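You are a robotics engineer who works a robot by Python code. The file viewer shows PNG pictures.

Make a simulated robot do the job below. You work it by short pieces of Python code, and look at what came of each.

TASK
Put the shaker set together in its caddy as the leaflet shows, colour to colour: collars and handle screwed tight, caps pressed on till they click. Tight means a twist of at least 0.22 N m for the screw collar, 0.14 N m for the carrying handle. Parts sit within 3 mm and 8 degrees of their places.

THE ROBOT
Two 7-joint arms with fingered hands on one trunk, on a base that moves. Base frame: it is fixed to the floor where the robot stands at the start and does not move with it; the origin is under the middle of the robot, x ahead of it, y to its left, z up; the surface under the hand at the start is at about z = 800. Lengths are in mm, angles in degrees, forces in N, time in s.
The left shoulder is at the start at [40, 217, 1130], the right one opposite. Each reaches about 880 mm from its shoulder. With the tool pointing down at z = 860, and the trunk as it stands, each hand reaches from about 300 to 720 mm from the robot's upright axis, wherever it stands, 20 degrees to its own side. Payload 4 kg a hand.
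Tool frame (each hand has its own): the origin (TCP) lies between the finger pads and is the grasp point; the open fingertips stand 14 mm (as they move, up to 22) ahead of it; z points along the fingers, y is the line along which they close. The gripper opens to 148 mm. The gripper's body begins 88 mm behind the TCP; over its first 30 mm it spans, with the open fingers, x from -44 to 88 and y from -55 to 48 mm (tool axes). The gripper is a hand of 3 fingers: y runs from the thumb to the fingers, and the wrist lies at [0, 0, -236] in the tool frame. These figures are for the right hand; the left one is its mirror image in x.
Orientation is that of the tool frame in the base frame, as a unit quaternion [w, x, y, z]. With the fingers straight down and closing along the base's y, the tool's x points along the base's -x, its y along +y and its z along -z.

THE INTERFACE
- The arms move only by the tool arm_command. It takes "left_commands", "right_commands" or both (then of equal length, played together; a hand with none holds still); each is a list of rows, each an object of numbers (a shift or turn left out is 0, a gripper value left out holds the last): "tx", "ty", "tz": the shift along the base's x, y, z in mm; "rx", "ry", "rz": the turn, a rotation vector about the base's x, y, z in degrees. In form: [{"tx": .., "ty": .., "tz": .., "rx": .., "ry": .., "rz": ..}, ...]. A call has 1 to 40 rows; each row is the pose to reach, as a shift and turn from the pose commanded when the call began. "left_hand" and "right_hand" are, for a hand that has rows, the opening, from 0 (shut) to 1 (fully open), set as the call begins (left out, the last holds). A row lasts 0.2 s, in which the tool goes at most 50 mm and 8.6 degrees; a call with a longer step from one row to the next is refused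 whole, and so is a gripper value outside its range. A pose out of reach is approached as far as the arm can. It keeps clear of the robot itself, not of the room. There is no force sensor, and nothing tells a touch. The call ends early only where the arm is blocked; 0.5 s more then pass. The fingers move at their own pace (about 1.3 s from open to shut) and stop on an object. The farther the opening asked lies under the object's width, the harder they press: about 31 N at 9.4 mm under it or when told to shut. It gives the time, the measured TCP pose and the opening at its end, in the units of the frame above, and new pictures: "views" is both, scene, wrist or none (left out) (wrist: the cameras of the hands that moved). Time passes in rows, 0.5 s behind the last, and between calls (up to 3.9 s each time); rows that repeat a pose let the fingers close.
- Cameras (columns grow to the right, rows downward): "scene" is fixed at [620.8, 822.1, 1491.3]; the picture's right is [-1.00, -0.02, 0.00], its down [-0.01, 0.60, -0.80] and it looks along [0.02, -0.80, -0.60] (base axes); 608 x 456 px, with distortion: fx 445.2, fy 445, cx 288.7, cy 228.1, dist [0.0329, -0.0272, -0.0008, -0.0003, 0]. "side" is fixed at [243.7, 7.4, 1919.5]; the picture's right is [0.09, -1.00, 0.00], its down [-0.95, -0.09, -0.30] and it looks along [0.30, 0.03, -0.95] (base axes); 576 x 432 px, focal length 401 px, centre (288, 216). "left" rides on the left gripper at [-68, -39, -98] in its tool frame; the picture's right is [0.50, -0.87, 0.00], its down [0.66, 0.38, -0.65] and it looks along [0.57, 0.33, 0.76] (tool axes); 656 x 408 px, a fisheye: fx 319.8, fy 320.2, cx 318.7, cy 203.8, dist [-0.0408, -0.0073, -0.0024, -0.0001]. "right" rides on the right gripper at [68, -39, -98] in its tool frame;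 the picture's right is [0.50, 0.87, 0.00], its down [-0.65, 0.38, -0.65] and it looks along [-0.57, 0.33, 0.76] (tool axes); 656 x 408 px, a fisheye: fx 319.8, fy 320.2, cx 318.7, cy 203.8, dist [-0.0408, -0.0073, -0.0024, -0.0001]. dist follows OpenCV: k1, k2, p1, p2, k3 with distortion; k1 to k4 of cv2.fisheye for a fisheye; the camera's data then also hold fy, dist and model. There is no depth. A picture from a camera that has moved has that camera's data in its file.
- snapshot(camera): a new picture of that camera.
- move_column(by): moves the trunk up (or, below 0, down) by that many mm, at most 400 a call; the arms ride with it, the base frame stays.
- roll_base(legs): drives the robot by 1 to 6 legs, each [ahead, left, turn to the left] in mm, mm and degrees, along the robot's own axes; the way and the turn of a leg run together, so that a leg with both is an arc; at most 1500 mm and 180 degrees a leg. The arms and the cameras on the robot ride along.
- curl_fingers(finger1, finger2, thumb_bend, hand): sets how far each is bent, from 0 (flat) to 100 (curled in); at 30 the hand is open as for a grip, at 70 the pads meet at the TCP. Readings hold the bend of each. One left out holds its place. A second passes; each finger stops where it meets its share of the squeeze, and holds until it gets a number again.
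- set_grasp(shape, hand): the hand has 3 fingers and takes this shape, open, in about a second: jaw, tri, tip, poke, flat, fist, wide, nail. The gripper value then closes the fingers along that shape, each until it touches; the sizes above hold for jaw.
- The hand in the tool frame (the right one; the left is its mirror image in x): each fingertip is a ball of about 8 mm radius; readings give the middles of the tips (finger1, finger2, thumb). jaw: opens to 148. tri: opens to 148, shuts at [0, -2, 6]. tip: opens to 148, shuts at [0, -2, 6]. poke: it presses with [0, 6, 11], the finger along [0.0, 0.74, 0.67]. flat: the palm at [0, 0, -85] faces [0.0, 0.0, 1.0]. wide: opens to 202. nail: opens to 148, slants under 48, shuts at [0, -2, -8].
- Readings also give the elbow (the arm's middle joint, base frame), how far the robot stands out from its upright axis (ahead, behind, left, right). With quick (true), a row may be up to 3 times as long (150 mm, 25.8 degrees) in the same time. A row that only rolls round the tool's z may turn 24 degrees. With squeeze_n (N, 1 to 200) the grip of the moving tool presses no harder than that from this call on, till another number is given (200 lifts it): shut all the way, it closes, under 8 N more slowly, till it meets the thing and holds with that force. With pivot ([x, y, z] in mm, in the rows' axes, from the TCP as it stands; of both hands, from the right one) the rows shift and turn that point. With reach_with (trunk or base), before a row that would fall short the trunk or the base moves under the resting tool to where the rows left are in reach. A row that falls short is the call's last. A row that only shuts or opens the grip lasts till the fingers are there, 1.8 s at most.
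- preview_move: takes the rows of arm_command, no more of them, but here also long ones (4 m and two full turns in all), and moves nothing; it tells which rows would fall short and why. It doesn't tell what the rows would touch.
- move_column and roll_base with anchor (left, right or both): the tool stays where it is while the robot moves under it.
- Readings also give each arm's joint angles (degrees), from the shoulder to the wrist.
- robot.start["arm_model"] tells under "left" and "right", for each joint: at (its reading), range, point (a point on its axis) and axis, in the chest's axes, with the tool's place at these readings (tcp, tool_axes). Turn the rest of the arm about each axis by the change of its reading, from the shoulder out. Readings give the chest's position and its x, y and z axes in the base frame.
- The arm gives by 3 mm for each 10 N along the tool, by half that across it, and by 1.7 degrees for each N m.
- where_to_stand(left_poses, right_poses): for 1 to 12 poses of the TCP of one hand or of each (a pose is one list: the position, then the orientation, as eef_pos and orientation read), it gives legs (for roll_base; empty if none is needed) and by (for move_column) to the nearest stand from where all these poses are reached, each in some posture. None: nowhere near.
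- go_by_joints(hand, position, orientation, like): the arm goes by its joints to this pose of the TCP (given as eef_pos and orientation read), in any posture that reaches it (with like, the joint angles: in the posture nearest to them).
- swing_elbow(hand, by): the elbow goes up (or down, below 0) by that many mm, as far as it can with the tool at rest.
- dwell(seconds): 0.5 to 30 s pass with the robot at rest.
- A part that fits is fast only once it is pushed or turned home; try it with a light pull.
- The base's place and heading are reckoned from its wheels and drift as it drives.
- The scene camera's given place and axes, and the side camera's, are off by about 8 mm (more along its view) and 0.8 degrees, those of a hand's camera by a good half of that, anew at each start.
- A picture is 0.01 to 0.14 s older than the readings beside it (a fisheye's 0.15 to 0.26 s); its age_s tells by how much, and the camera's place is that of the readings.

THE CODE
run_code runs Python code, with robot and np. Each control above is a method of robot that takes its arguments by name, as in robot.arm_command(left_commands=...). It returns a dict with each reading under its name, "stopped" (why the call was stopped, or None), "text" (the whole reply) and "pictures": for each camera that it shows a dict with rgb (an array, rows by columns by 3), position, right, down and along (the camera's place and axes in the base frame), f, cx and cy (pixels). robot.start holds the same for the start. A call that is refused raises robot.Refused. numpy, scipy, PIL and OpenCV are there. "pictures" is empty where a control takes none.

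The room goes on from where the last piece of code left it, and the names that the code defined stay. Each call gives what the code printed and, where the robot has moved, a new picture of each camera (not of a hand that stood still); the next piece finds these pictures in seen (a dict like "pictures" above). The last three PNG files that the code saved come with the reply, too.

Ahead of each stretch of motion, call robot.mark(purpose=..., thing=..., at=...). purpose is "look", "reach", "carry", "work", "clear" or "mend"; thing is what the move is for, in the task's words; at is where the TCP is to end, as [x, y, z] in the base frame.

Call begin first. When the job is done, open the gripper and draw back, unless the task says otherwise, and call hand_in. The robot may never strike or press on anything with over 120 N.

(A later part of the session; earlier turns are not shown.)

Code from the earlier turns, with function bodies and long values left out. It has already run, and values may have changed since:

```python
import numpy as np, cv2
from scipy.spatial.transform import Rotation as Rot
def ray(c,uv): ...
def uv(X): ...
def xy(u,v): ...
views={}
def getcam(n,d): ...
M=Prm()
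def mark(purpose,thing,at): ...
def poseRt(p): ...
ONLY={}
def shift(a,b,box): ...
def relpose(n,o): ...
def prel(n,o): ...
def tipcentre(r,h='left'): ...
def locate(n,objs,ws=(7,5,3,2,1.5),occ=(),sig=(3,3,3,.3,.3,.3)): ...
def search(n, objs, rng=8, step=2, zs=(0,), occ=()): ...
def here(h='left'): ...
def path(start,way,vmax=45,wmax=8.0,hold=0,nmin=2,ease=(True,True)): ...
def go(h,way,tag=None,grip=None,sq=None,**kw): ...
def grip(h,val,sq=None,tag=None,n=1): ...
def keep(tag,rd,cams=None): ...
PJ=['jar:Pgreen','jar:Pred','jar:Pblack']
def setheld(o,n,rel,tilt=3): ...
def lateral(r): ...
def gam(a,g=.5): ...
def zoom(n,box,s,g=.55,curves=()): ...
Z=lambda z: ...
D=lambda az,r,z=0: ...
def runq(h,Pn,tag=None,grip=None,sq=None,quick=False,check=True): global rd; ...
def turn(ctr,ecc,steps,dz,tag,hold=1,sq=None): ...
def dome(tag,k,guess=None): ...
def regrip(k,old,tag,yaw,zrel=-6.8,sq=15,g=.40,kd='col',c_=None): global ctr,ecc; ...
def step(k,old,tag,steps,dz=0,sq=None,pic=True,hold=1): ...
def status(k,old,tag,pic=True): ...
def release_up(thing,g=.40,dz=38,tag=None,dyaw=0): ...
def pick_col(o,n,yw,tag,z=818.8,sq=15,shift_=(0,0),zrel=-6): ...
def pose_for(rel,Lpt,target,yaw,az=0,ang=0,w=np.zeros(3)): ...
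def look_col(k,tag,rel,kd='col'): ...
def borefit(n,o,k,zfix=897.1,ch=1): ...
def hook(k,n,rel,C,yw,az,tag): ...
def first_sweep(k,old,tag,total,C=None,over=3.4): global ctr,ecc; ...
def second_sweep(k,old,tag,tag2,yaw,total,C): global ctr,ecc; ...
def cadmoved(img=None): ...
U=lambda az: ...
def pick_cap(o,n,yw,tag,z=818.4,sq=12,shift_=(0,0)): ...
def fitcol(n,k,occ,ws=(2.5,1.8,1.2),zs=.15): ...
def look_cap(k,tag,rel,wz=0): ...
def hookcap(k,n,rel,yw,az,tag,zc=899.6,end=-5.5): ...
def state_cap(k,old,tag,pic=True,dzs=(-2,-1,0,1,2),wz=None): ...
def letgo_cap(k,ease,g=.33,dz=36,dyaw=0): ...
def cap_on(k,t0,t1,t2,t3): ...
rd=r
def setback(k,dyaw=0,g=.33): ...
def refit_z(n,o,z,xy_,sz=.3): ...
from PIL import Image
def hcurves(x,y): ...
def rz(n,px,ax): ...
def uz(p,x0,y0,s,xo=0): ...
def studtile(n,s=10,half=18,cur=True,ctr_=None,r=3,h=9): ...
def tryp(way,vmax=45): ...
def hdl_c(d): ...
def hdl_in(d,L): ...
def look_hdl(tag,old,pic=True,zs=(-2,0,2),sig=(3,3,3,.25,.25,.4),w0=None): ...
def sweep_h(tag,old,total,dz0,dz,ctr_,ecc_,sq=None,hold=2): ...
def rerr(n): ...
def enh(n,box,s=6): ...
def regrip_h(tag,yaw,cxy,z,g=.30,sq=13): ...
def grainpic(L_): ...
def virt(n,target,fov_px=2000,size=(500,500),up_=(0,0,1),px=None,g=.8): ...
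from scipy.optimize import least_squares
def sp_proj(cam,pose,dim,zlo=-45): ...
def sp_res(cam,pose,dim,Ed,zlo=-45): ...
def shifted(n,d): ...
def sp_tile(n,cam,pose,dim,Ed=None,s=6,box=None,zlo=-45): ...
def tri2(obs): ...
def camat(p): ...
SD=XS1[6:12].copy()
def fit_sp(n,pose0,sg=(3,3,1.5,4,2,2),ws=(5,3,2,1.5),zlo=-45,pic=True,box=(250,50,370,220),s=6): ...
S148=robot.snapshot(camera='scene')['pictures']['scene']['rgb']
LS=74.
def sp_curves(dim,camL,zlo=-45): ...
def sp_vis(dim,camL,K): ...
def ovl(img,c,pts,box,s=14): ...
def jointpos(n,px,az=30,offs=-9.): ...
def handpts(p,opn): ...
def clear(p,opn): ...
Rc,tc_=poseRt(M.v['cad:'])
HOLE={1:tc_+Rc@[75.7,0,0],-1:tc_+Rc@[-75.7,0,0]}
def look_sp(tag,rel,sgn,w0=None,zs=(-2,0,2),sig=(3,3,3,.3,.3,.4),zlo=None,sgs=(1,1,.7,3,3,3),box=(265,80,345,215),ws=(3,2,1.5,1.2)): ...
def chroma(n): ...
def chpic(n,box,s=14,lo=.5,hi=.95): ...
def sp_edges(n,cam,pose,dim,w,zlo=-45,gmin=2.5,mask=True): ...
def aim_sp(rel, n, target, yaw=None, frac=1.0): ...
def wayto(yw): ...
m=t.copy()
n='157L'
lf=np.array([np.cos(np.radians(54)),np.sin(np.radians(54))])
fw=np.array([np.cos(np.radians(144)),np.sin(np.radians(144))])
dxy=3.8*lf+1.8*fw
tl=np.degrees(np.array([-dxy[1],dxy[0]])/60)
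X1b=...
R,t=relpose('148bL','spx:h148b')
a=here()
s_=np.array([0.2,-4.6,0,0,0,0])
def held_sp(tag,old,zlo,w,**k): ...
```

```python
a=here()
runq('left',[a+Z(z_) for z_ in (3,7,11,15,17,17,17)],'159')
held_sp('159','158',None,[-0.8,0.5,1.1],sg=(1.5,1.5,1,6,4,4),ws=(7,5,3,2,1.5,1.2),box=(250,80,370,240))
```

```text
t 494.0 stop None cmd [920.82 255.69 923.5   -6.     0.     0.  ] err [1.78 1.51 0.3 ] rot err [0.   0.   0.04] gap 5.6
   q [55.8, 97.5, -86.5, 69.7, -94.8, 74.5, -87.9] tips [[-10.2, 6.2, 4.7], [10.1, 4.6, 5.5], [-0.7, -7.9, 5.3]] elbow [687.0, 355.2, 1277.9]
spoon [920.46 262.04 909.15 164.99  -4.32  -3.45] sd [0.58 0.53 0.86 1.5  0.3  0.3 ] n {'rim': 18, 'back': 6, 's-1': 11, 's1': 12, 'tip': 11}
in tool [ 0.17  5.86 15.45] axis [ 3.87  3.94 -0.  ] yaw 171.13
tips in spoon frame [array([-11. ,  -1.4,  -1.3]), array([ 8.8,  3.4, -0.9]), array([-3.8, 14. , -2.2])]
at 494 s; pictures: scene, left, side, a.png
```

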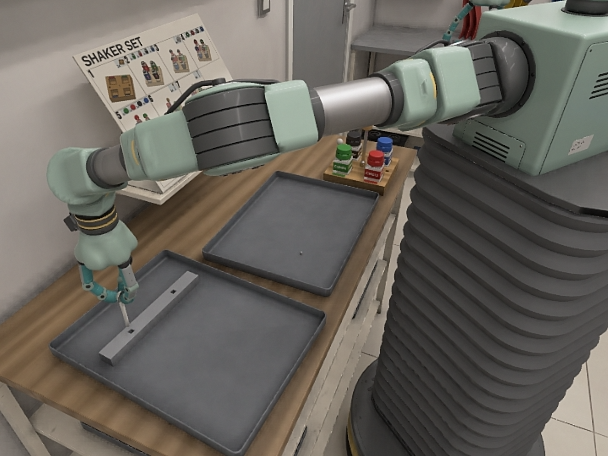

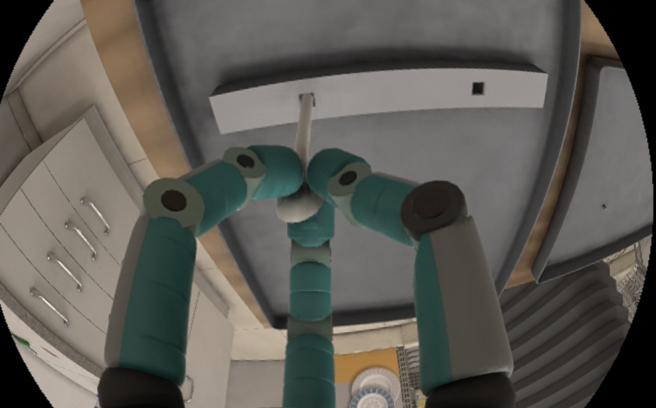

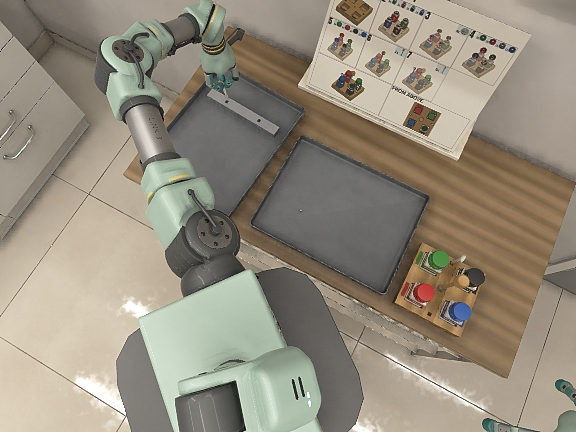

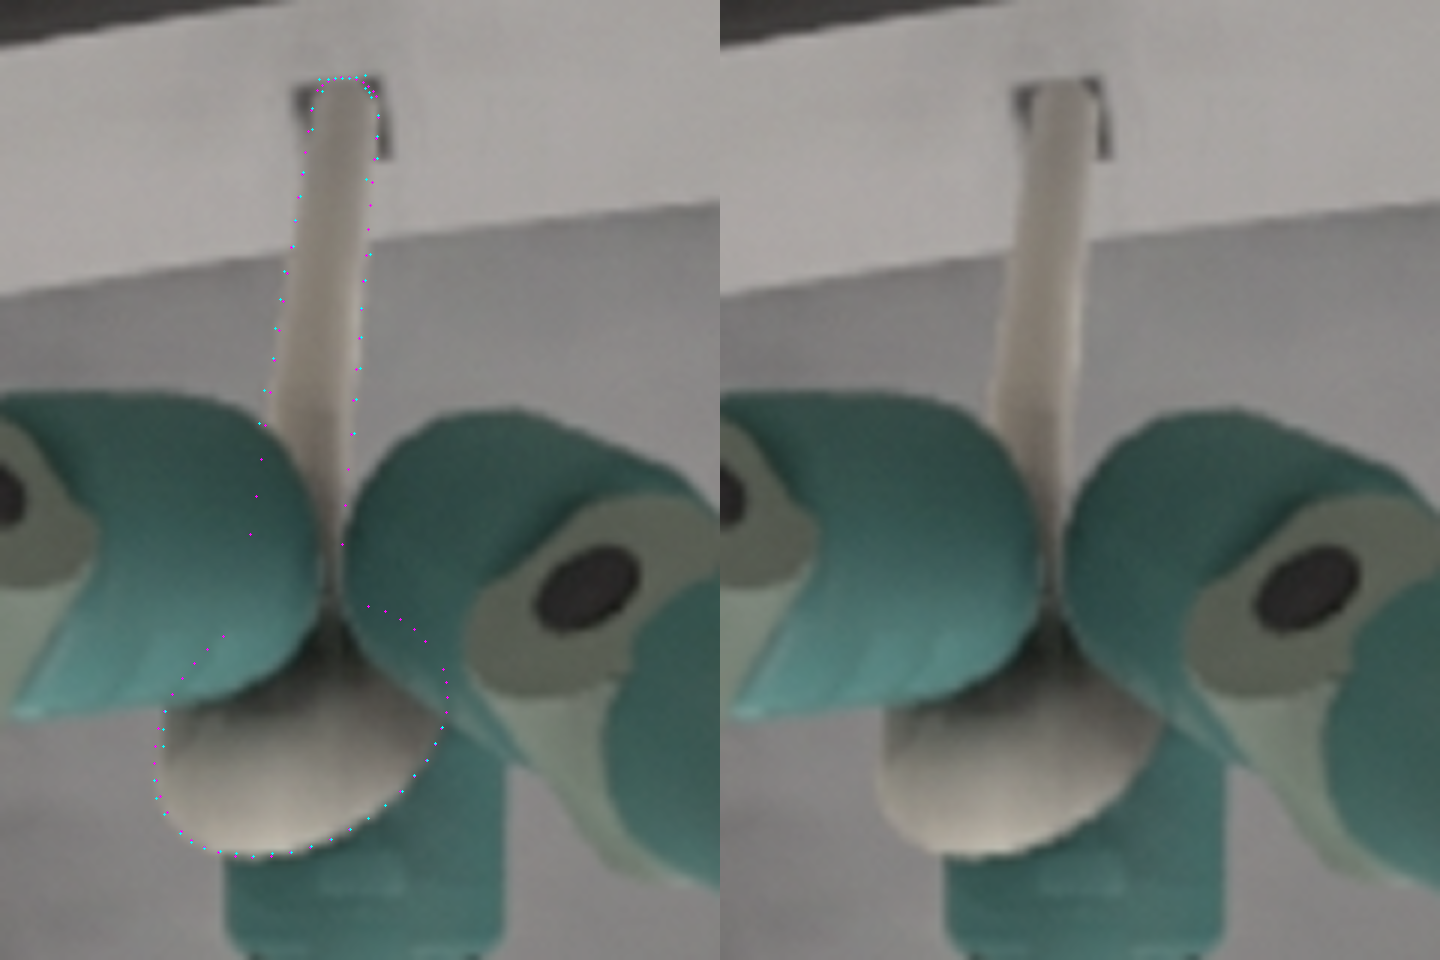

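```python
relS=relpose('159L','spx:h159')
for yw in (72,75.7,80,83):
    row=[]
    for dep in (10,18,25):
        p=pose_for(relS,[0,0,-LS],HOLE[-1]+[0,0,-dep],yw); row.append((dep,clear(p,0),min(clear(p,.4).values())))
    print(yw,p.round(1)); [print('   ',r) for r in row]
ph=pose_for(relS,[0,0,-LS],HOLE[-1]+[0,0,22],76,w=np.array([0,2.6,.5])); print(ph,uv(ph[:3]),uv(HOLE[-1]),uv(M.v['col:Pred'][:3]))
c=camat(pose_for(relS,[0,0,-LS],HOLE[-1]+[0,0,5],76)); print('cam local',Rc.T@(c['position']-HOLE[-1]))
```

```text
72 [ 346.8 -352.8  896.2   72.    -2.5    4.9]
    (10, {'knob': -2.8, 'shaft': 7.5, 'red': 14.3, 'blue': 14.6}, -6.2)
    (18, {'knob': -2.1, 'shaft': 7.5, 'red': 11.7, 'blue': 10.6}, -5.0)
    (25, {'knob': -1.4, 'shaft': 7.5, 'red': 11.0, 'blue': 8.8}, -3.8)
75.7 [ 346.8 -352.3  896.2   75.7   -2.8    4.8]
    (10, {'knob': -0.7, 'shaft': 9.6, 'red': 12.7, 'blue': 13.8}, -3.7)
    (18, {'knob': 0.0, 'shaft': 9.6, 'red': 9.8, 'blue': 9.3}, -2.6)
    (25, {'knob': 0.7, 'shaft': 9.6, 'red': 9.3, 'blue': 7.4}, -1.4)
80 [ 346.8 -351.8  896.2   80.    -3.1    4.6]
    (10, {'knob': 2.2, 'shaft': 12.5, 'red': 10.4, 'blue': 12.9}, -0.3)
    (18, {'knob': 2.9, 'shaft': 12.5, 'red': 7.1, 'blue': 7.9}, 0.8)
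    (25, {'knob': 3.6, 'shaft': 12.5, 'red': 6.4, 'blue': 5.8}, 1.9)
83 [ 346.8 -351.4  896.2   83.    -3.4    4.4]
    (10, {'knob': 4.5, 'shaft': 14.8, 'red': 8.9, 'blue': 12.2}, 2.4)
    (18, {'knob': 5.2, 'shaft': 14.8, 'red': 5.2, 'blue': 7.0}, 3.4)
    (25, {'knob': 5.9, 'shaft': 14.8, 'red': 4.3, 'blue': 4.8}, 2.7)
[ 346.81 -354.87  942.69   76.     -2.81    4.76] [ 456.89 -193.54] [ 449.23 -193.37] [ 477.31 -145.73]
cam local [ 43.11  85.15 181.95]
at 494 s; pictures: none, as the robot has not moved
```

```python
YW=79.
def pose_part(rel,target,yaw,w=np.zeros(3),keep_y=True):
    # the lean about the pinch axis (tool x) is left as it is
    R,t=rel; ay=np.degrees(R[1,2]); az=yaw+90
    return pose_for(rel,[0,0,-LS],target,yaw,az=az,ang=ay if keep_y else 0,w=w)
for dep in (-22,-3,6):
    p=pose_part(relS,HOLE[-1]+[0,0,-dep],YW); c=camat(p); cl=Rc.T@(c['position']-HOLE[-1])
    print(dep,p.round(1),clear(p,0),'LOS to red cap axis',round(np.hypot(*(cl[:2]*73/cl[2]-[27.8,47.9])),1))
p=pose_part(relS,HOLE[-1]+[0,0,-25],YW); sh=LS*np.sin(np.radians(3.9))*np.array([np.cos(np.radians(YW-90)),np.sin(np.radians(YW-90)),0,0,0,0])
for f_ in (0,.6,1): print(f_,clear(p+sh*f_,0),clear(p+sh*f_,.4),clear(p+sh*f_+Z(25),.4))
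```

```text
-22 [ 340.8 -350.7  943.5   79.    -3.8    0.7] {'knob': 7.8} LOS to red cap axis 25.2
-3 [ 340.8 -350.7  924.5   79.    -3.8    0.7] {'knob': 7.4, 'shaft': 20.0, 'red': 20.0, 'blue': 22.1} LOS to red cap axis 22.3
6 [ 340.8 -350.7  915.5   79.    -3.8    0.7] {'knob': 7.4, 'shaft': 18.5, 'red': 15.3, 'blue': 17.9} LOS to red cap axis 20.8
0 {'knob': 10.1, 'shaft': 18.4, 'red': 7.5, 'blue': 10.8} {'knob': 7.4, 'shaft': 15.0, 'red': 7.2, 'blue': 9.8} {'knob': 4.0, 'shaft': 16.2, 'red': 15.7, 'blue': 17.6}
0.6 {'knob': 7.8, 'shaft': 16.0, 'red': 7.3, 'blue': 8.6} {'knob': 5.1, 'shaft': 12.7, 'red': 7.2, 'blue': 7.4} {'knob': 1.7, 'shaft': 14.1, 'red': 14.7, 'blue': 16.1}
1 {'knob': 6.2, 'shaft': 14.5, 'red': 7.2, 'blue': 7.3} {'knob': 3.7, 'shaft': 11.3, 'red': 7.4, 'blue': 5.8} {'knob': 0.3, 'shaft': 12.7, 'red': 14.1, 'blue': 15.2}
at 494 s; pictures: none, as the robot has not moved
```

```python
ph=pose_part(relS,HOLE[-1]+[0,0,22],YW,w=np.array([0,2.8,.6])); print(ph,uv(ph[:3]))
mark('carry','spoon',ph)
way=[(*xy(738,560)[:2],938,-3,0,0),(*xy(690,380)[:2],948,8,0,0),(*xy(560,110)[:2],950,42,-1.5,.3),(*xy(428,-90)[:2],950,70,-3.3,.6),(*xy(420,-165)[:2],948,77,-3.8,.7),tuple(ph)]
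Pn=path(here(),way,vmax=34); print(len(Pn)); print(np.array([np.r_[uv(p[:3])[:2],p[2:4]] for p in Pn[-12:]]).round(0))
go('left',way,tag='160',vmax=34,hold=2)
USECH=0
relS2,d=look_sp('160',relS,-1,w0=np.r_[0,2.8,.6,0,0,0],ws=(3,2,1.5,1.2),box=(265,70,345,230))
```

```text
[ 340.82 -353.52  942.86   79.     -3.81    0.74] [ 450.84 -194.61]
28
[[ 551.   95.  950.   44.]
 [ 532.   68.  950.   48.]
 [ 512.   42.  950.   52.]
 [ 491.   16.  950.   56.]
 [ 471.  -11.  950.   60.]
 [ 453.  -38.  950.   63.]
 [ 437.  -67.  950.   67.]
 [ 426.  -98.  950.   71.]
 [ 418. -130.  949.   74.]
 [ 419. -163.  948.   77.]
 [ 440. -188.  945.   79.]
 [ 451. -195.  943.   79.]]
t 500.9 stop None cmd [ 340.82 -353.52  942.86   79.     -3.81    0.74] err [0.38 0.92 1.34] rot err [-0.1   0.04 -0.12] gap 6.1
   q [74.5, 5.0, -84.8, 89.4, -144.1, 110.2, 96.7] tips [[-9.0, 6.0, 4.6], [9.5, 6.0, 5.6], [-0.7, -7.9, 5.3]] elbow [550.3, -143.6, 1172.1]
w160L [-0.59  1.45 -0.25 -0.12 -0.36 -0.26] [0.52 0.39 0.49 0.19 0.21 0.13]
spoon [ 334.26 -352.08  927.15 -110.51   -2.17   -4.9 ] sd [0.4  0.39 0.55 1.1  0.24 0.28] n {'rim': 18, 'back': 7, 's-1': 15, 's1': 11, 'tip': 5}
in tool [ 0.12  5.95 15.47] axis [ 2.75  4.85 -0.  ] yaw 170.73
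tip - hole [ 0.76 -3.11 21.24] local [ 1.93 -2.56 21.24] tilt [-2.17 -4.9 ] facing -110.5
at 501 s; pictures: scene, left, side, a.png
```

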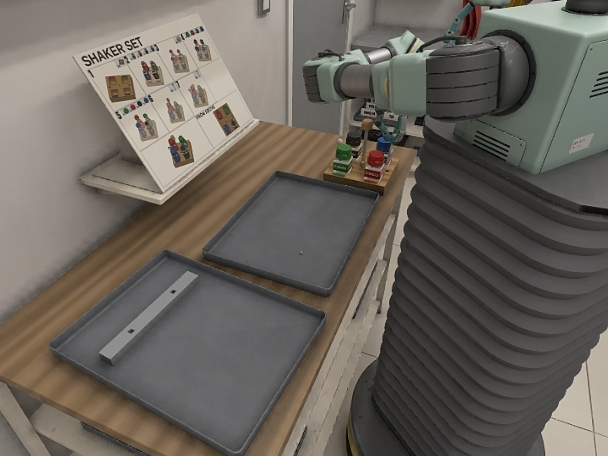

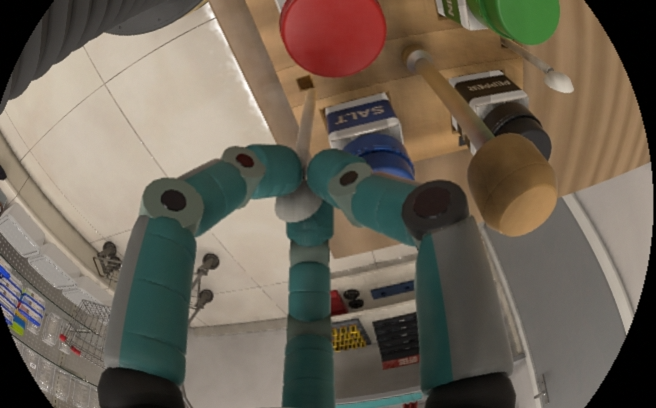

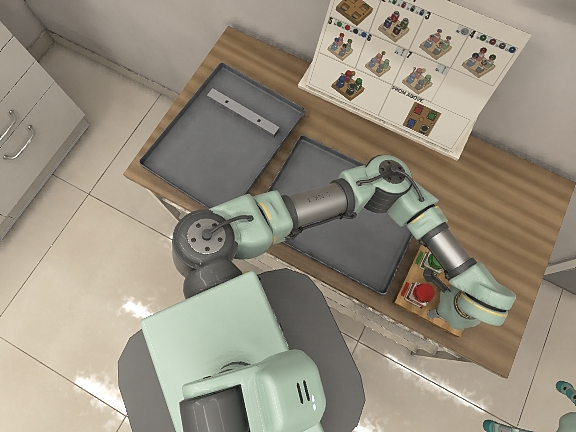

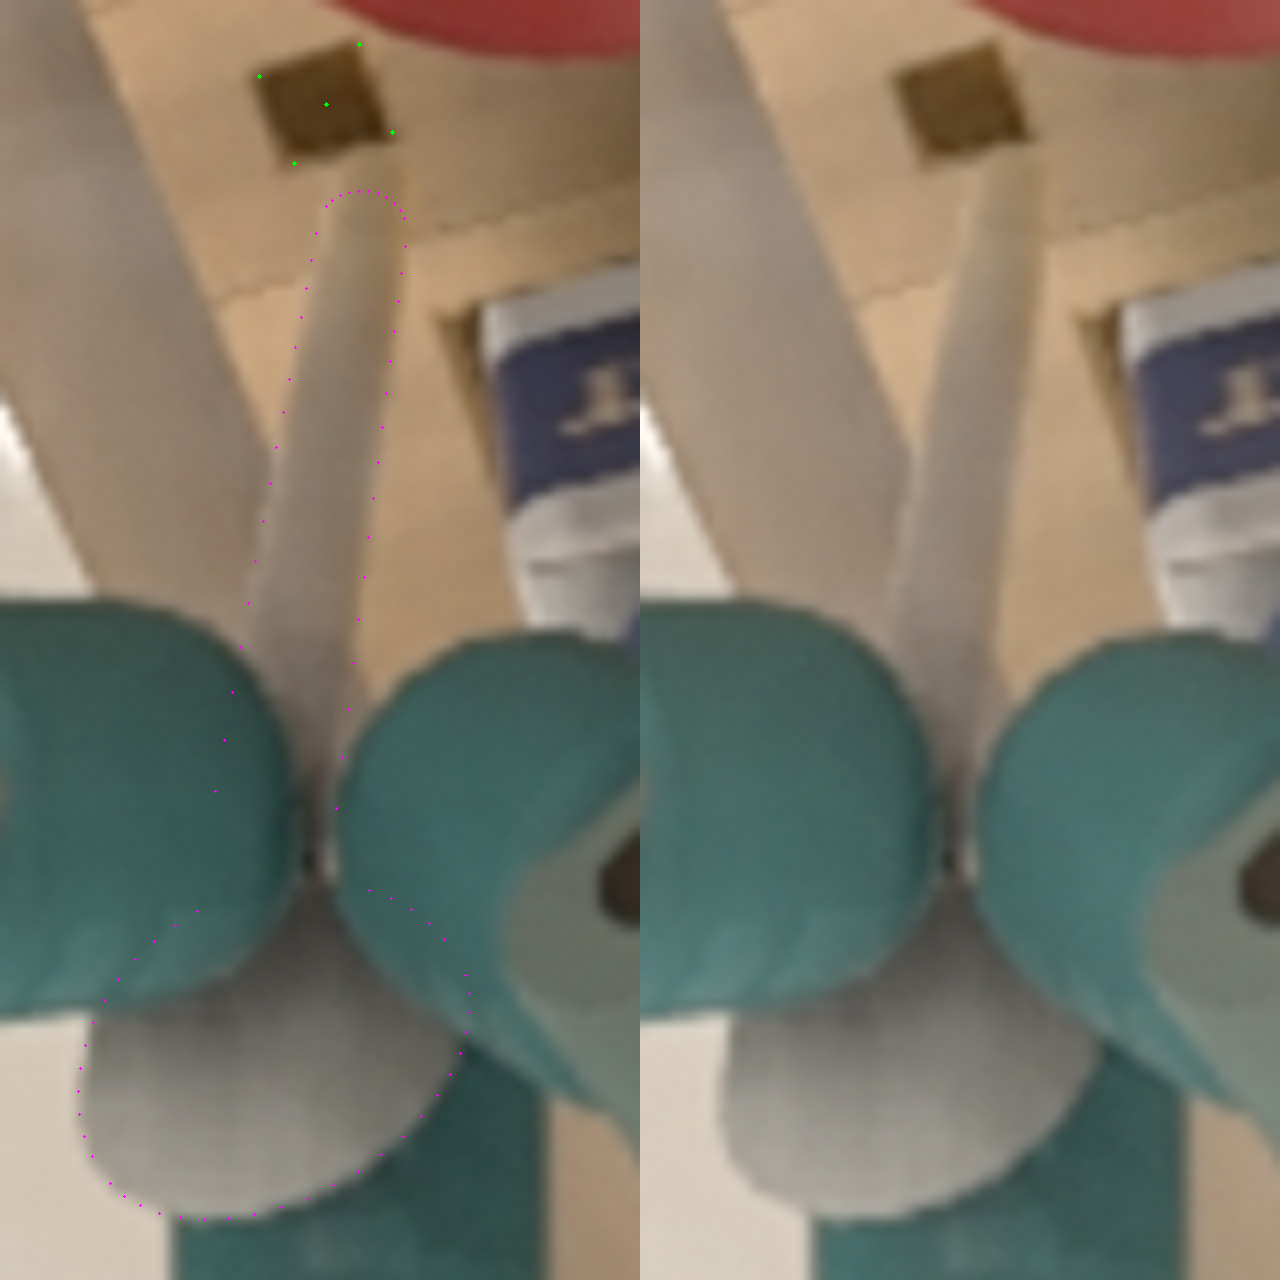

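```python
n='160L'; box=(285,70,330,135)
Image.fromarray(np.hstack([chpic(n,box,12,.55,.9),zoom(n,box,12,1.0),chpic('159L',box,12,.85,1.0)])).save('h1.png')
a=cv2.resize(gam(S148[262:296,156:182],.9),None,fx=24,fy=24,interpolation=cv2.INTER_CUBIC); Image.fromarray(a).save('h2.png')
```

```text
at 501 s; pictures: h1.png, h2.png
```

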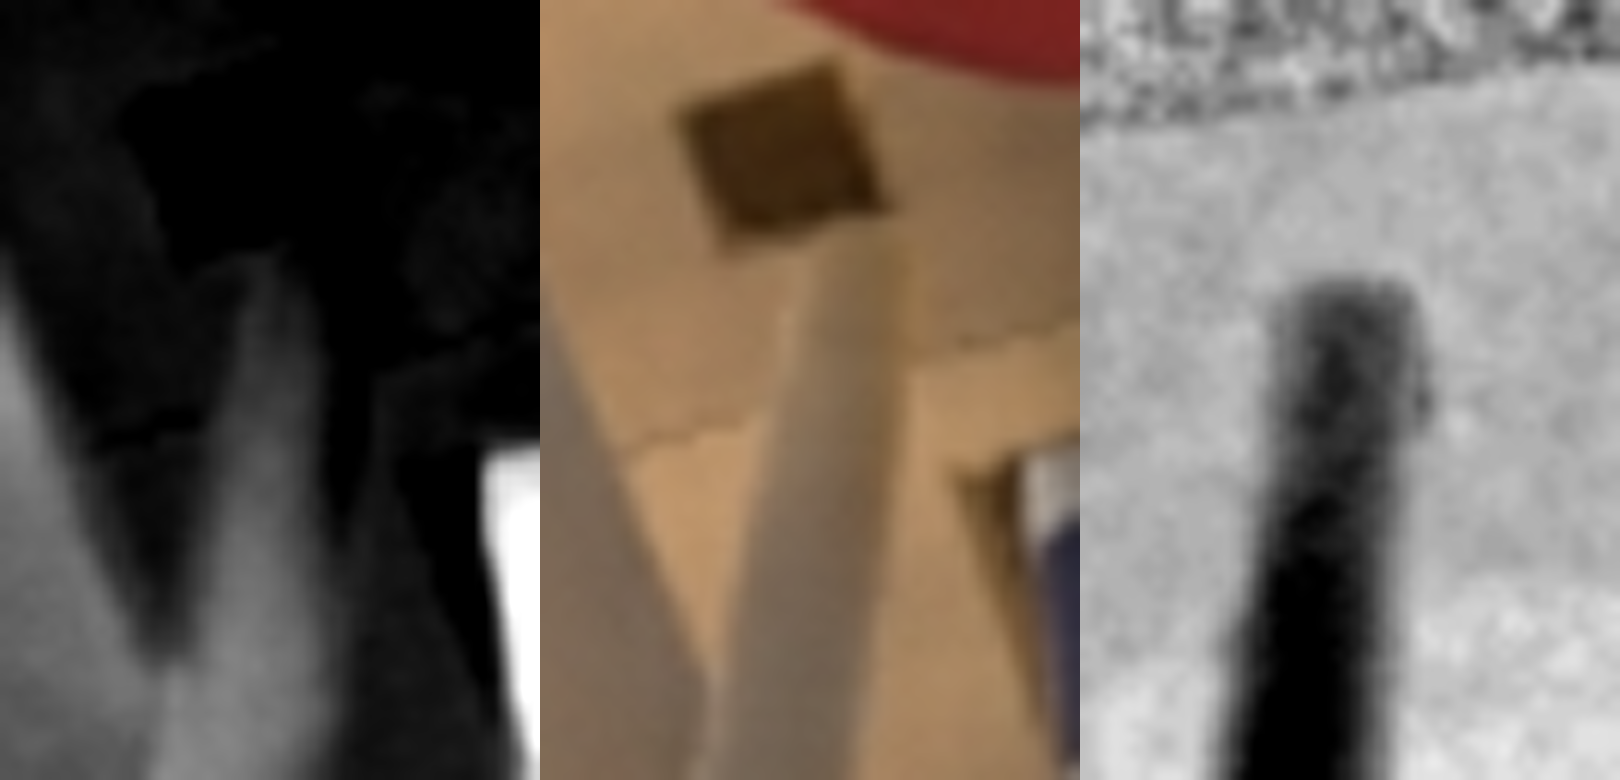

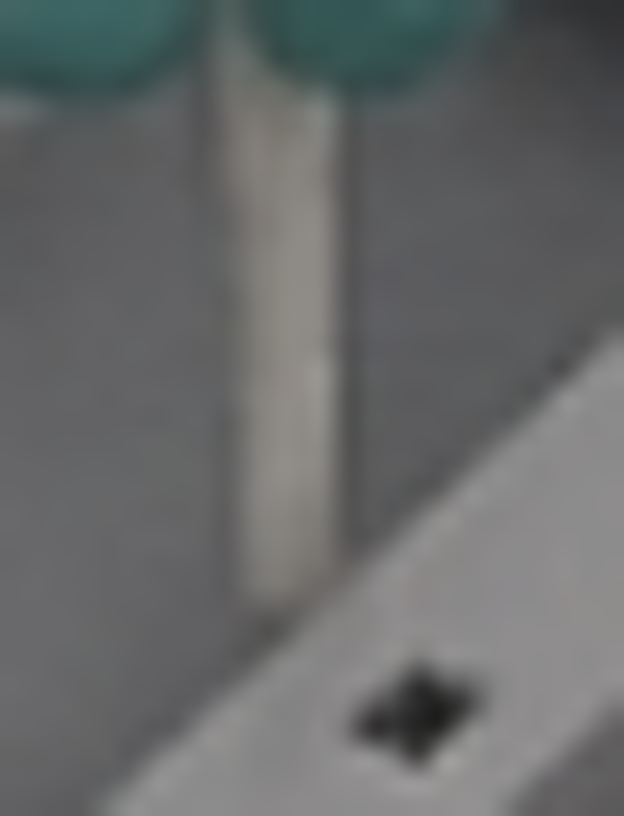

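```python
keep('160b',rd,robot.snapshot(camera='left')['pictures'])
print(shift(views['160L']['rgb'],views['160bL']['rgb'],(296,108,318,140)))
def with_tip(n,o,px):
    # turn the fitted spoon about its bowl so that its end's centre lies on the ray through px
    cam=getcam(n,M.v); x=M.v[o].copy(); R,t=poseRt(x); B=t+R@[0,0,SD[4]]; d=np.array(ray(cam,np.array(px,float))).ravel(); d/=np.linalg.norm(d); p=cam['position']-B; L=LS+SD[4]
    s=-(p@d)+np.sqrt((p@d)**2-p@p+L*L); z=-(p+s*d)/L; v=np.cross([0,0,1.],z); v*=np.degrees(np.arcsin(np.linalg.norm(v)))/np.linalg.norm(v)
    x[4:]=v[:2]; x[:3]=B-z*SD[4]; M.v[o][:]=x; return relpose(n,o)
r_=with_tip('160L','spx:h160',(311.2,92.3))
relS2,d=look_sp('160b',r_,-1,w0=M.v['w160L'].copy(),zs=(0,),ws=(1.5,1.2,1.0),box=(275,70,335,230))
Image.fromarray(np.hstack([zoom('160L',box,12,1.0),zoom('160bL',box,12,1.0)])).save('h1.png')
```

```text
(array([ 0., -0.], dtype=float32), 0.9997284411621025)
w160bL [-0.58  1.47 -0.18 -0.11 -0.36 -0.25] [0.52 0.38 0.49 0.19 0.21 0.13]
spoon [ 334.7  -351.59  927.16 -110.16   -0.34   -6.91] sd [0.4  0.4  0.55 1.15 0.21 0.26] n {'rim': 17, 'back': 7, 's-1': 14, 's1': 9, 'tip': 10}
in tool [-0.43  5.62 15.49] axis [ 4.9   6.46 -0.  ] yaw 171.16
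tip - hole [ 3.8  -0.27 21.47] local [ 3.59  1.25 21.47] tilt [-0.34 -6.91] facing -110.2
at 501 s; pictures: a.png, h1.png
```

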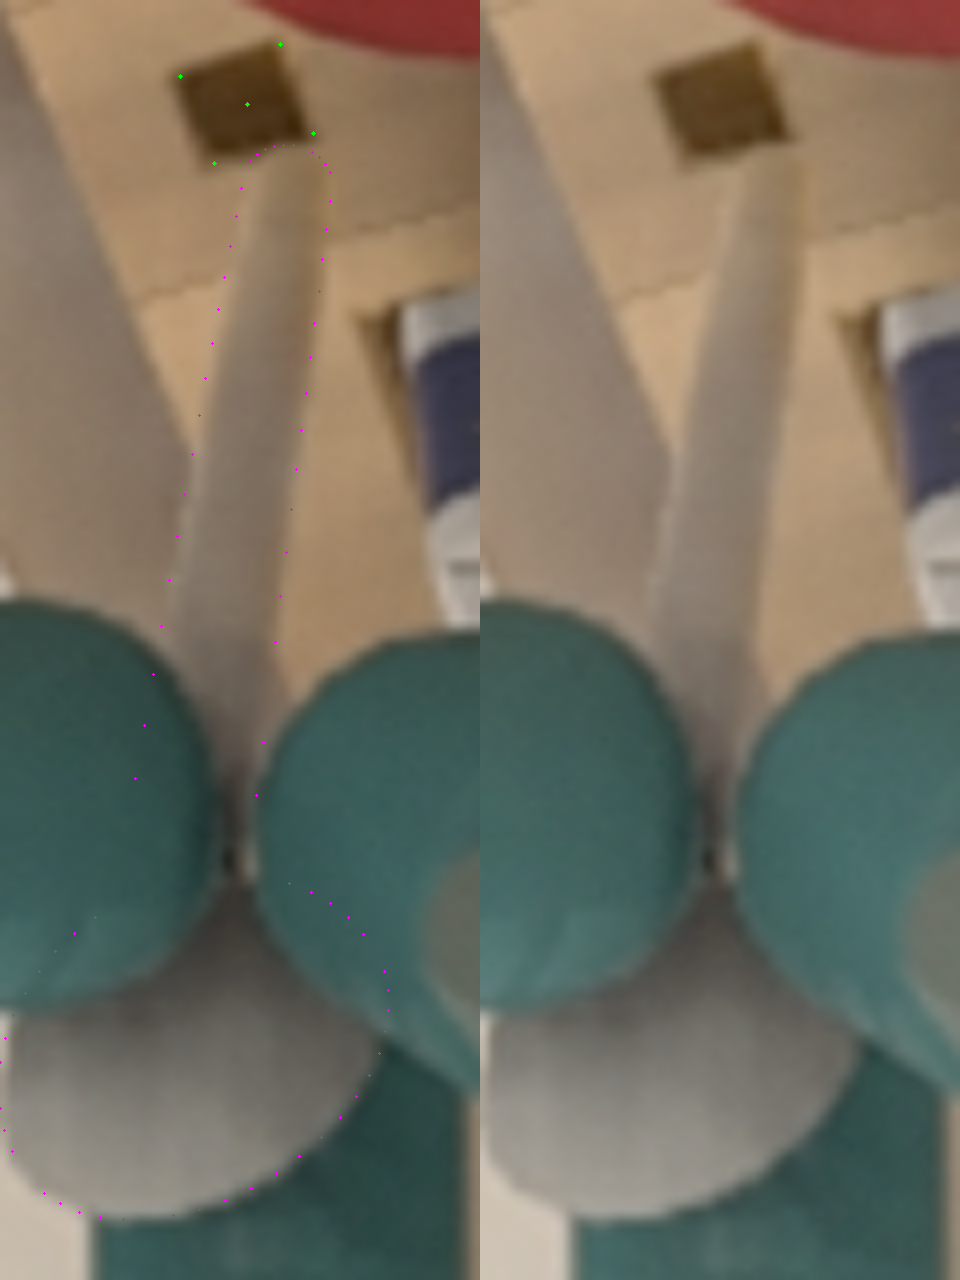

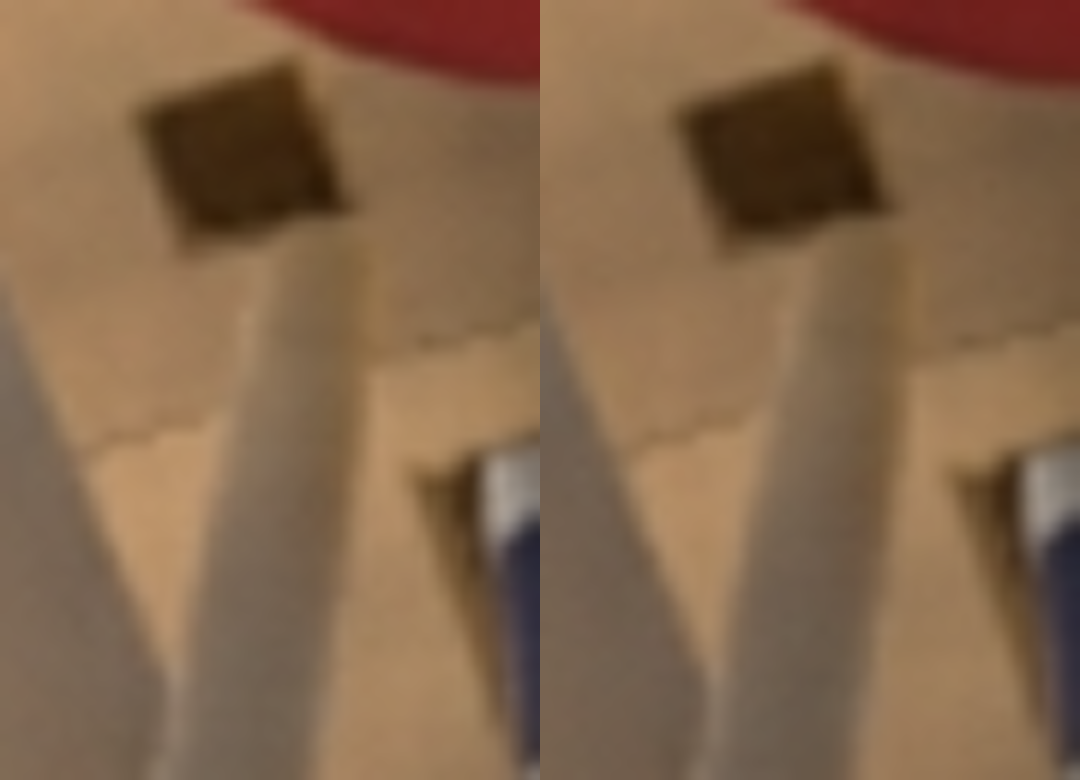

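```python
a=here(); b=a.copy(); b[:3]+=-d+[-0.4,0.15,4.2]; mark('carry','spoon',b)
m=b+Z(7); go('left',[m,b],tag='161',vmax=9,hold=2)
relS3,d=look_sp('161',relS2,-1,w0=M.v['w160bL'].copy(),zs=(-1,0,1),ws=(2.5,1.5,1.2),box=(275,70,345,150))
```

```text
t 502.1 stop None cmd [ 336.62 -353.1   925.59   79.     -3.81    0.74] err [ 0.58  1.6  -0.39] rot err [-0.1   0.03 -0.28] gap 6.1
   q [72.7, 4.4, -85.6, 88.4, -145.2, 108.7, 97.3] tips [[-9.0, 6.0, 4.6], [9.5, 6.0, 5.6], [-0.7, -7.9, 5.3]] elbow [546.5, -144.3, 1159.7]
w161L [-0.73  2.22 -0.13 -0.25 -0.4  -0.13] [0.42 0.35 0.42 0.17 0.2  0.12]
spoon [ 330.24 -350.6   909.79 -109.94   -0.55   -7.17] sd [0.4  0.4  0.56 1.17 0.21 0.25] n {'rim': 17, 'back': 7, 's-1': 15, 's1': 11, 'tip': 11}
in tool [-0.29  5.72 15.64] axis [ 4.85  6.68 -0.  ] yaw 171.25
tip - hole [-0.35  0.45  4.14] local [-0.5   0.28  4.14] tilt [-0.55 -7.17] facing -109.9
at 502 s; pictures: scene, left, side, a.png
```

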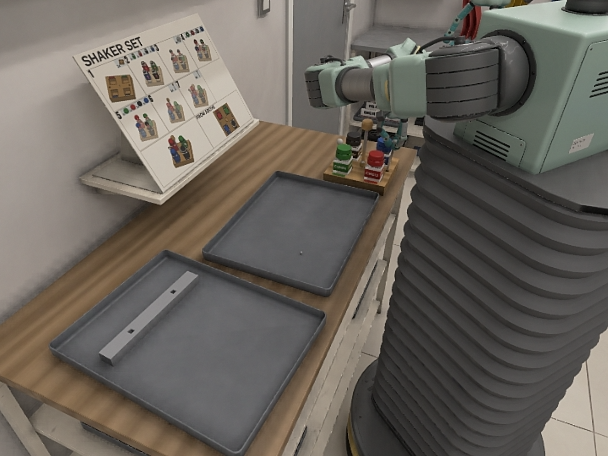

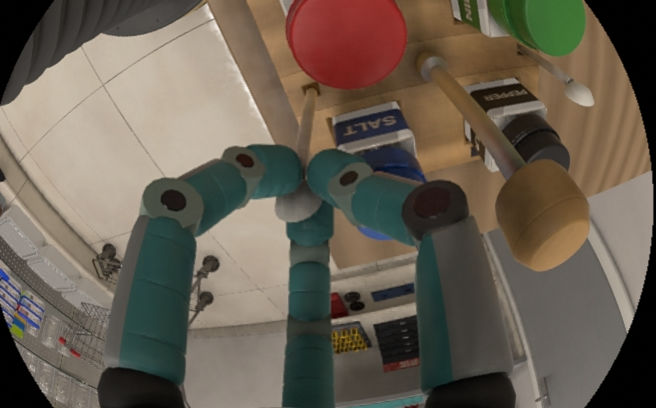

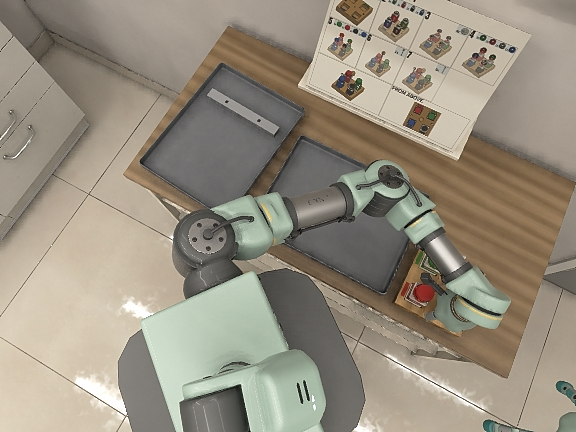

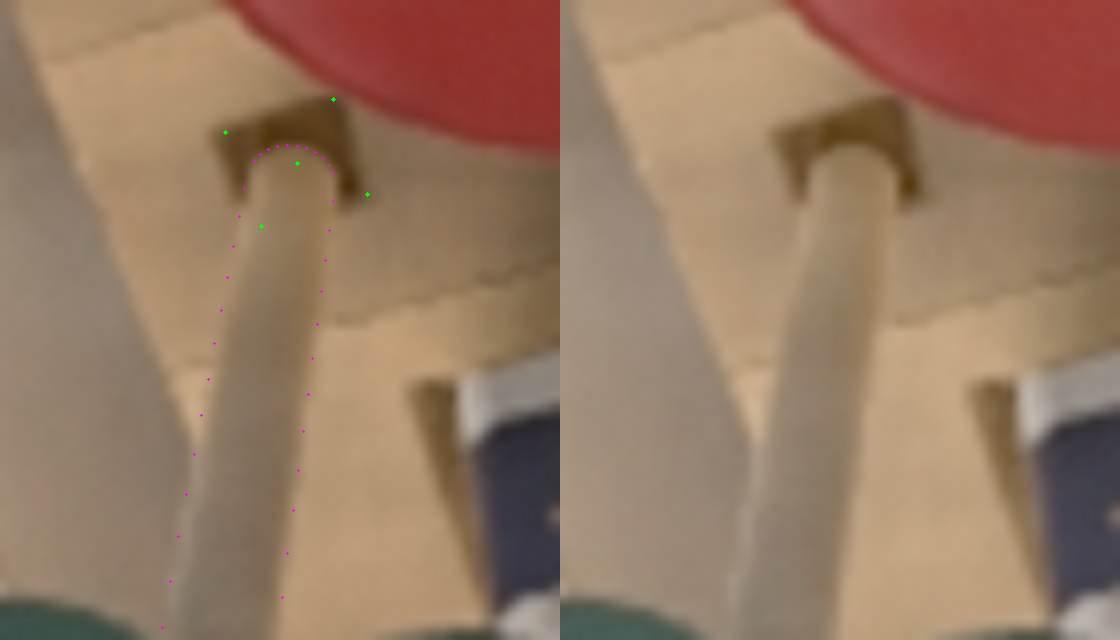

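```python
a=here(); wv=np.r_[M.v['w161L'][:3],0,0,0]; X_=np.array([1,-.1,0,0,0,0])
for sx,dz in((0.6,-10),(5,-16),(8.6,-29)): print(sx,dz,clear(a+wv+X_*sx+Z(dz),0),clear(a+wv+X_*sx+Z(dz),.33))
print(clear(a+wv+X_*6+Z(-5),.33))
rows=[a+X_*sx+Z(dz) for sx,dz in((0,-2),(0,-4.5),(.2,-7.5),(.8,-10.5),(2.8,-13),(4.8,-15.5),(5.5,-17),(5.5,-17),(5.5,-17))]
runq('left',rows,'162')
R_,t_=relS3; r_=(Rot.from_rotvec([np.radians(3.5),0,0]).as_matrix()@R_,t_)
relS4,d=look_sp('162',relS3,-1,w0=M.v['w161L'].copy(),zs=(-1,0,1),zlo=-55,ws=(7,5,3,2,1.5),sgs=(1.2,1.2,.8,4,4,4),box=(265,80,345,230))
```

```text
0.6 -10 {'knob': 10.4, 'shaft': 21.4, 'red': 16.9, 'blue': 19.4} {'knob': 7.3, 'shaft': 18.4, 'red': 15.6, 'blue': 17.5}
5 -16 {'knob': 7.7, 'shaft': 17.9, 'red': 12.1, 'blue': 14.5} {'knob': 4.6, 'shaft': 15.0, 'red': 11.8, 'blue': 13.3}
8.6 -29 {'knob': 7.0, 'shaft': 15.2, 'red': 7.5, 'blue': 7.9} {'knob': 4.8, 'shaft': 12.5, 'red': 7.5, 'blue': 6.8}
{'knob': 3.3, 'shaft': 15.2, 'red': 15.7, 'blue': 16.7}
t 504.1 stop None cmd [ 342.12 -353.65  908.59   79.     -3.81    0.74] err [0.38 1.65 0.91] rot err [-0.1   0.03 -0.28] gap 6.1
   q [71.5, 5.0, -87.2, 87.1, -144.7, 105.5, 97.7] tips [[-9.0, 6.0, 4.6], [9.5, 6.0, 5.6], [-0.7, -7.9, 5.3]] elbow [546.4, -138.9, 1155.5]
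w162L [-0.82  2.44 -1.46 -0.26 -0.48 -0.15] [0.32 0.38 0.33 0.17 0.19 0.12]
spoon [ 333.54 -352.56  891.09 -111.37   -4.92    1.08] sd [0.67 0.68 0.79 1.23 1.23 1.4 ] n {'rim': 19, 'back': 7, 's-1': 16, 's1': 10}
in tool [ 1.69  7.5  16.13] axis [-0.99 -0.62 -0.  ] yaw 169.83
tip - hole [ -7.66  -7.15 -14.85] local [ -4.22  -9.59 -14.86] tilt [-4.92  1.08] facing -111.4
at 504 s; pictures: scene, left, side, a.png
```

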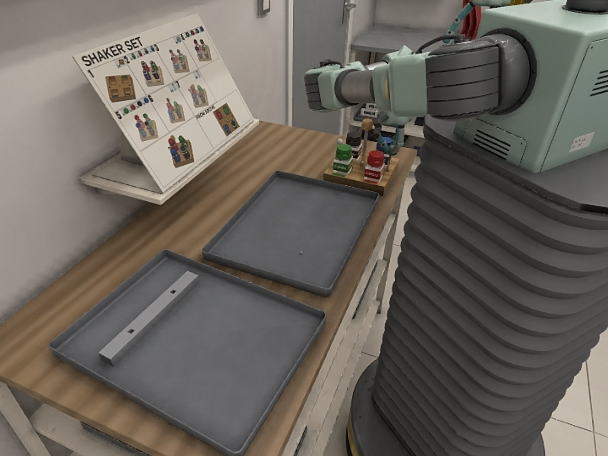

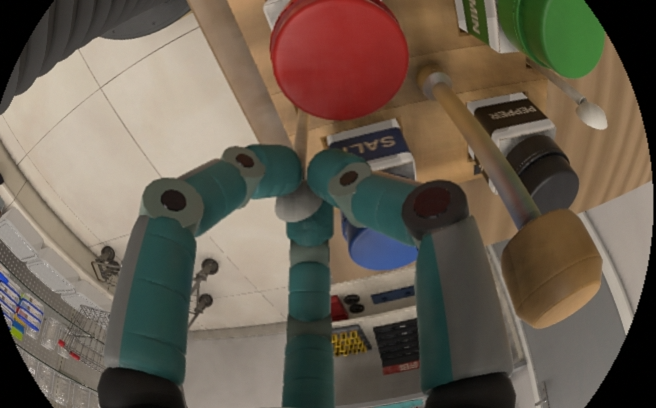

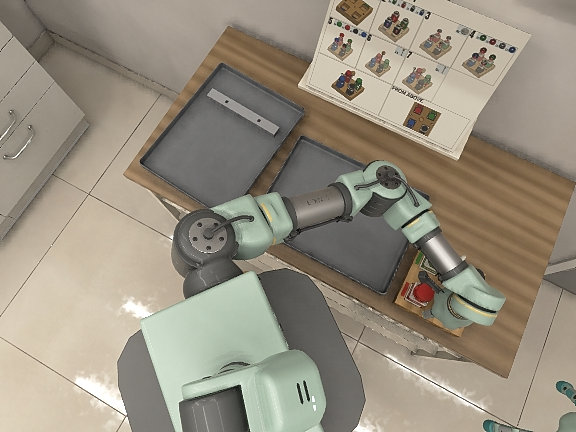

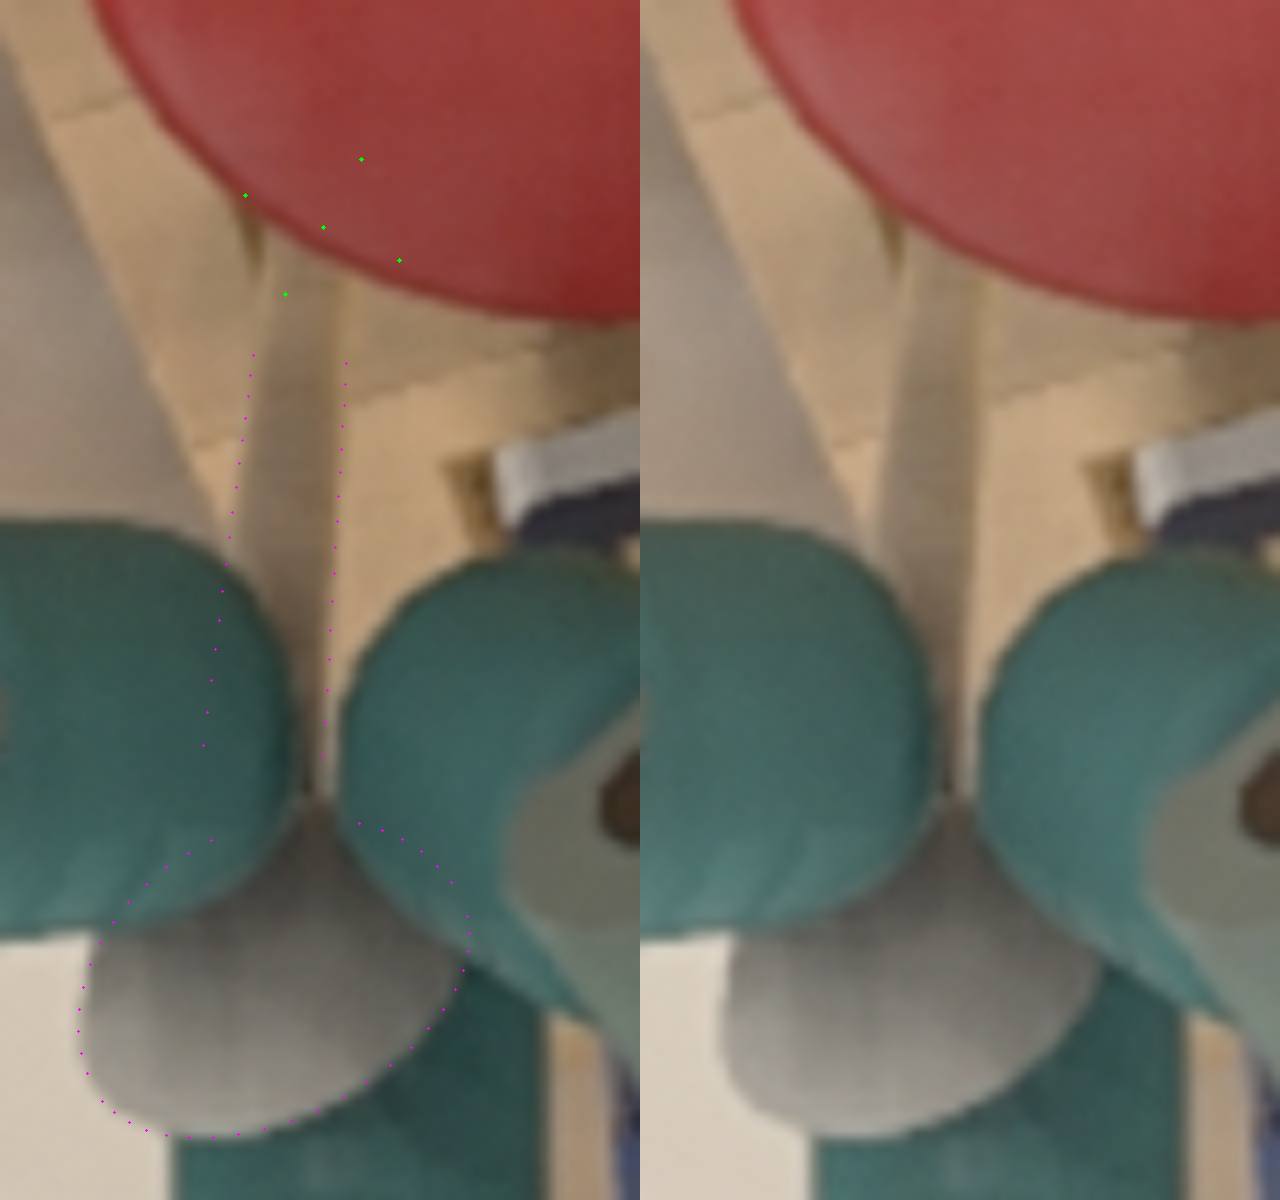

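```python
a=here()
rows=[a+X_*sx+Z(dz) for sx,dz in((1.2,-2.5),(2.6,-6),(3.4,-9),(3.7,-11),(3.7,-12),(3.7,-12),(3.7,-12))]
runq('left',rows,'163')
def fit_inhole(tag,sgn,x0,w0,zlo=-36,box=(265,80,345,230),sg=(2,2,1.5,5,4,4)):
    n=tag+'L'; M.v['w'+n][:]=w0
    for j in PJ: ONLY[n,j]=['sh','l1','l2']
    oc=['hdl:P']+[q for q in M.v if q[:5] in('col:P','cap:P')]
    search(n,PJ+['cad:'],3,1,zs=(-1,0,1),occ=PJ+oc); locate(n,PJ+['cad:'],ws=(3,2,1.5),occ=oc,sig=(3,3,3,.3,.3,.4))
    if callable(x0): x0=x0(n)
    cam=getcam(n,M.v); x=np.array(x0,float); sg=np.array(sg,float)
    def at(x):
        R,t=poseRt(x); return (t+R[:,2]*(HOLE[sgn][2]-3-t[2])/R[2,2]-HOLE[sgn])[:2]
    for w in(5,3,2,1.5):
        Ed=sp_edges(n,cam,x,SD,w,zlo); r=least_squares(lambda x:np.r_[sp_res(cam,x,SD,Ed,zlo)/.7,(x-x0)/sg,at(x)/.6],x,loss='soft_l1',max_nfev=20); x=r.x
    print('spoon',x.round(2),'sd',np.sqrt(np.diag(np.linalg.inv(r.jac.T@r.jac))).round(2),'depth %.1f'%(HOLE[sgn][2]-x[2]+LS),'at mouth',at(x).round(2))
    Image.fromarray(np.hstack([sp_tile(n,cam,x,SD,Ed,7,box,zlo),zoom(n,box,7,.8)])).save('a.png'); return x
def x0f(n):
    setheld('spx:t',n,relS3,2); R,t=poseRt(M.v['spx:t']); B=t+R@[0,0,SD[4]]; z=B-HOLE[-1]; z/=np.linalg.norm(z); return np.r_[B-z*SD[4],-111,np.degrees(np.cross([0,0,1.],z))[:2]]
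XB=fit_inhole('163',-1,x0f,M.v['w162L'].copy())
```

```text
t 505.5 stop None cmd [ 345.82 -354.02  896.59   79.     -3.81    0.74] err [1.08 2.82 1.11] rot err [-0.11  0.03 -0.21] gap 6.1
   q [70.4, 5.2, -87.5, 86.4, -145.1, 104.2, 97.4] tips [[-9.0, 6.0, 4.6], [9.5, 6.0, 5.6], [-0.7, -7.9, 5.3]] elbow [549.7, -135.1, 1147.9]
w163L [-0.92  1.69 -0.33 -0.15 -0.39 -0.08] [0.27 0.41 0.31 0.17 0.2  0.12]
spoon [ 338.08 -352.12  880.32 -109.99    0.38   -1.4 ] sd [0.62 0.62 0.98 1.37 0.74 0.87] depth 25.9 at mouth [-0.48 -0.03]
at 506 s; pictures: scene, left, side, a.png
```

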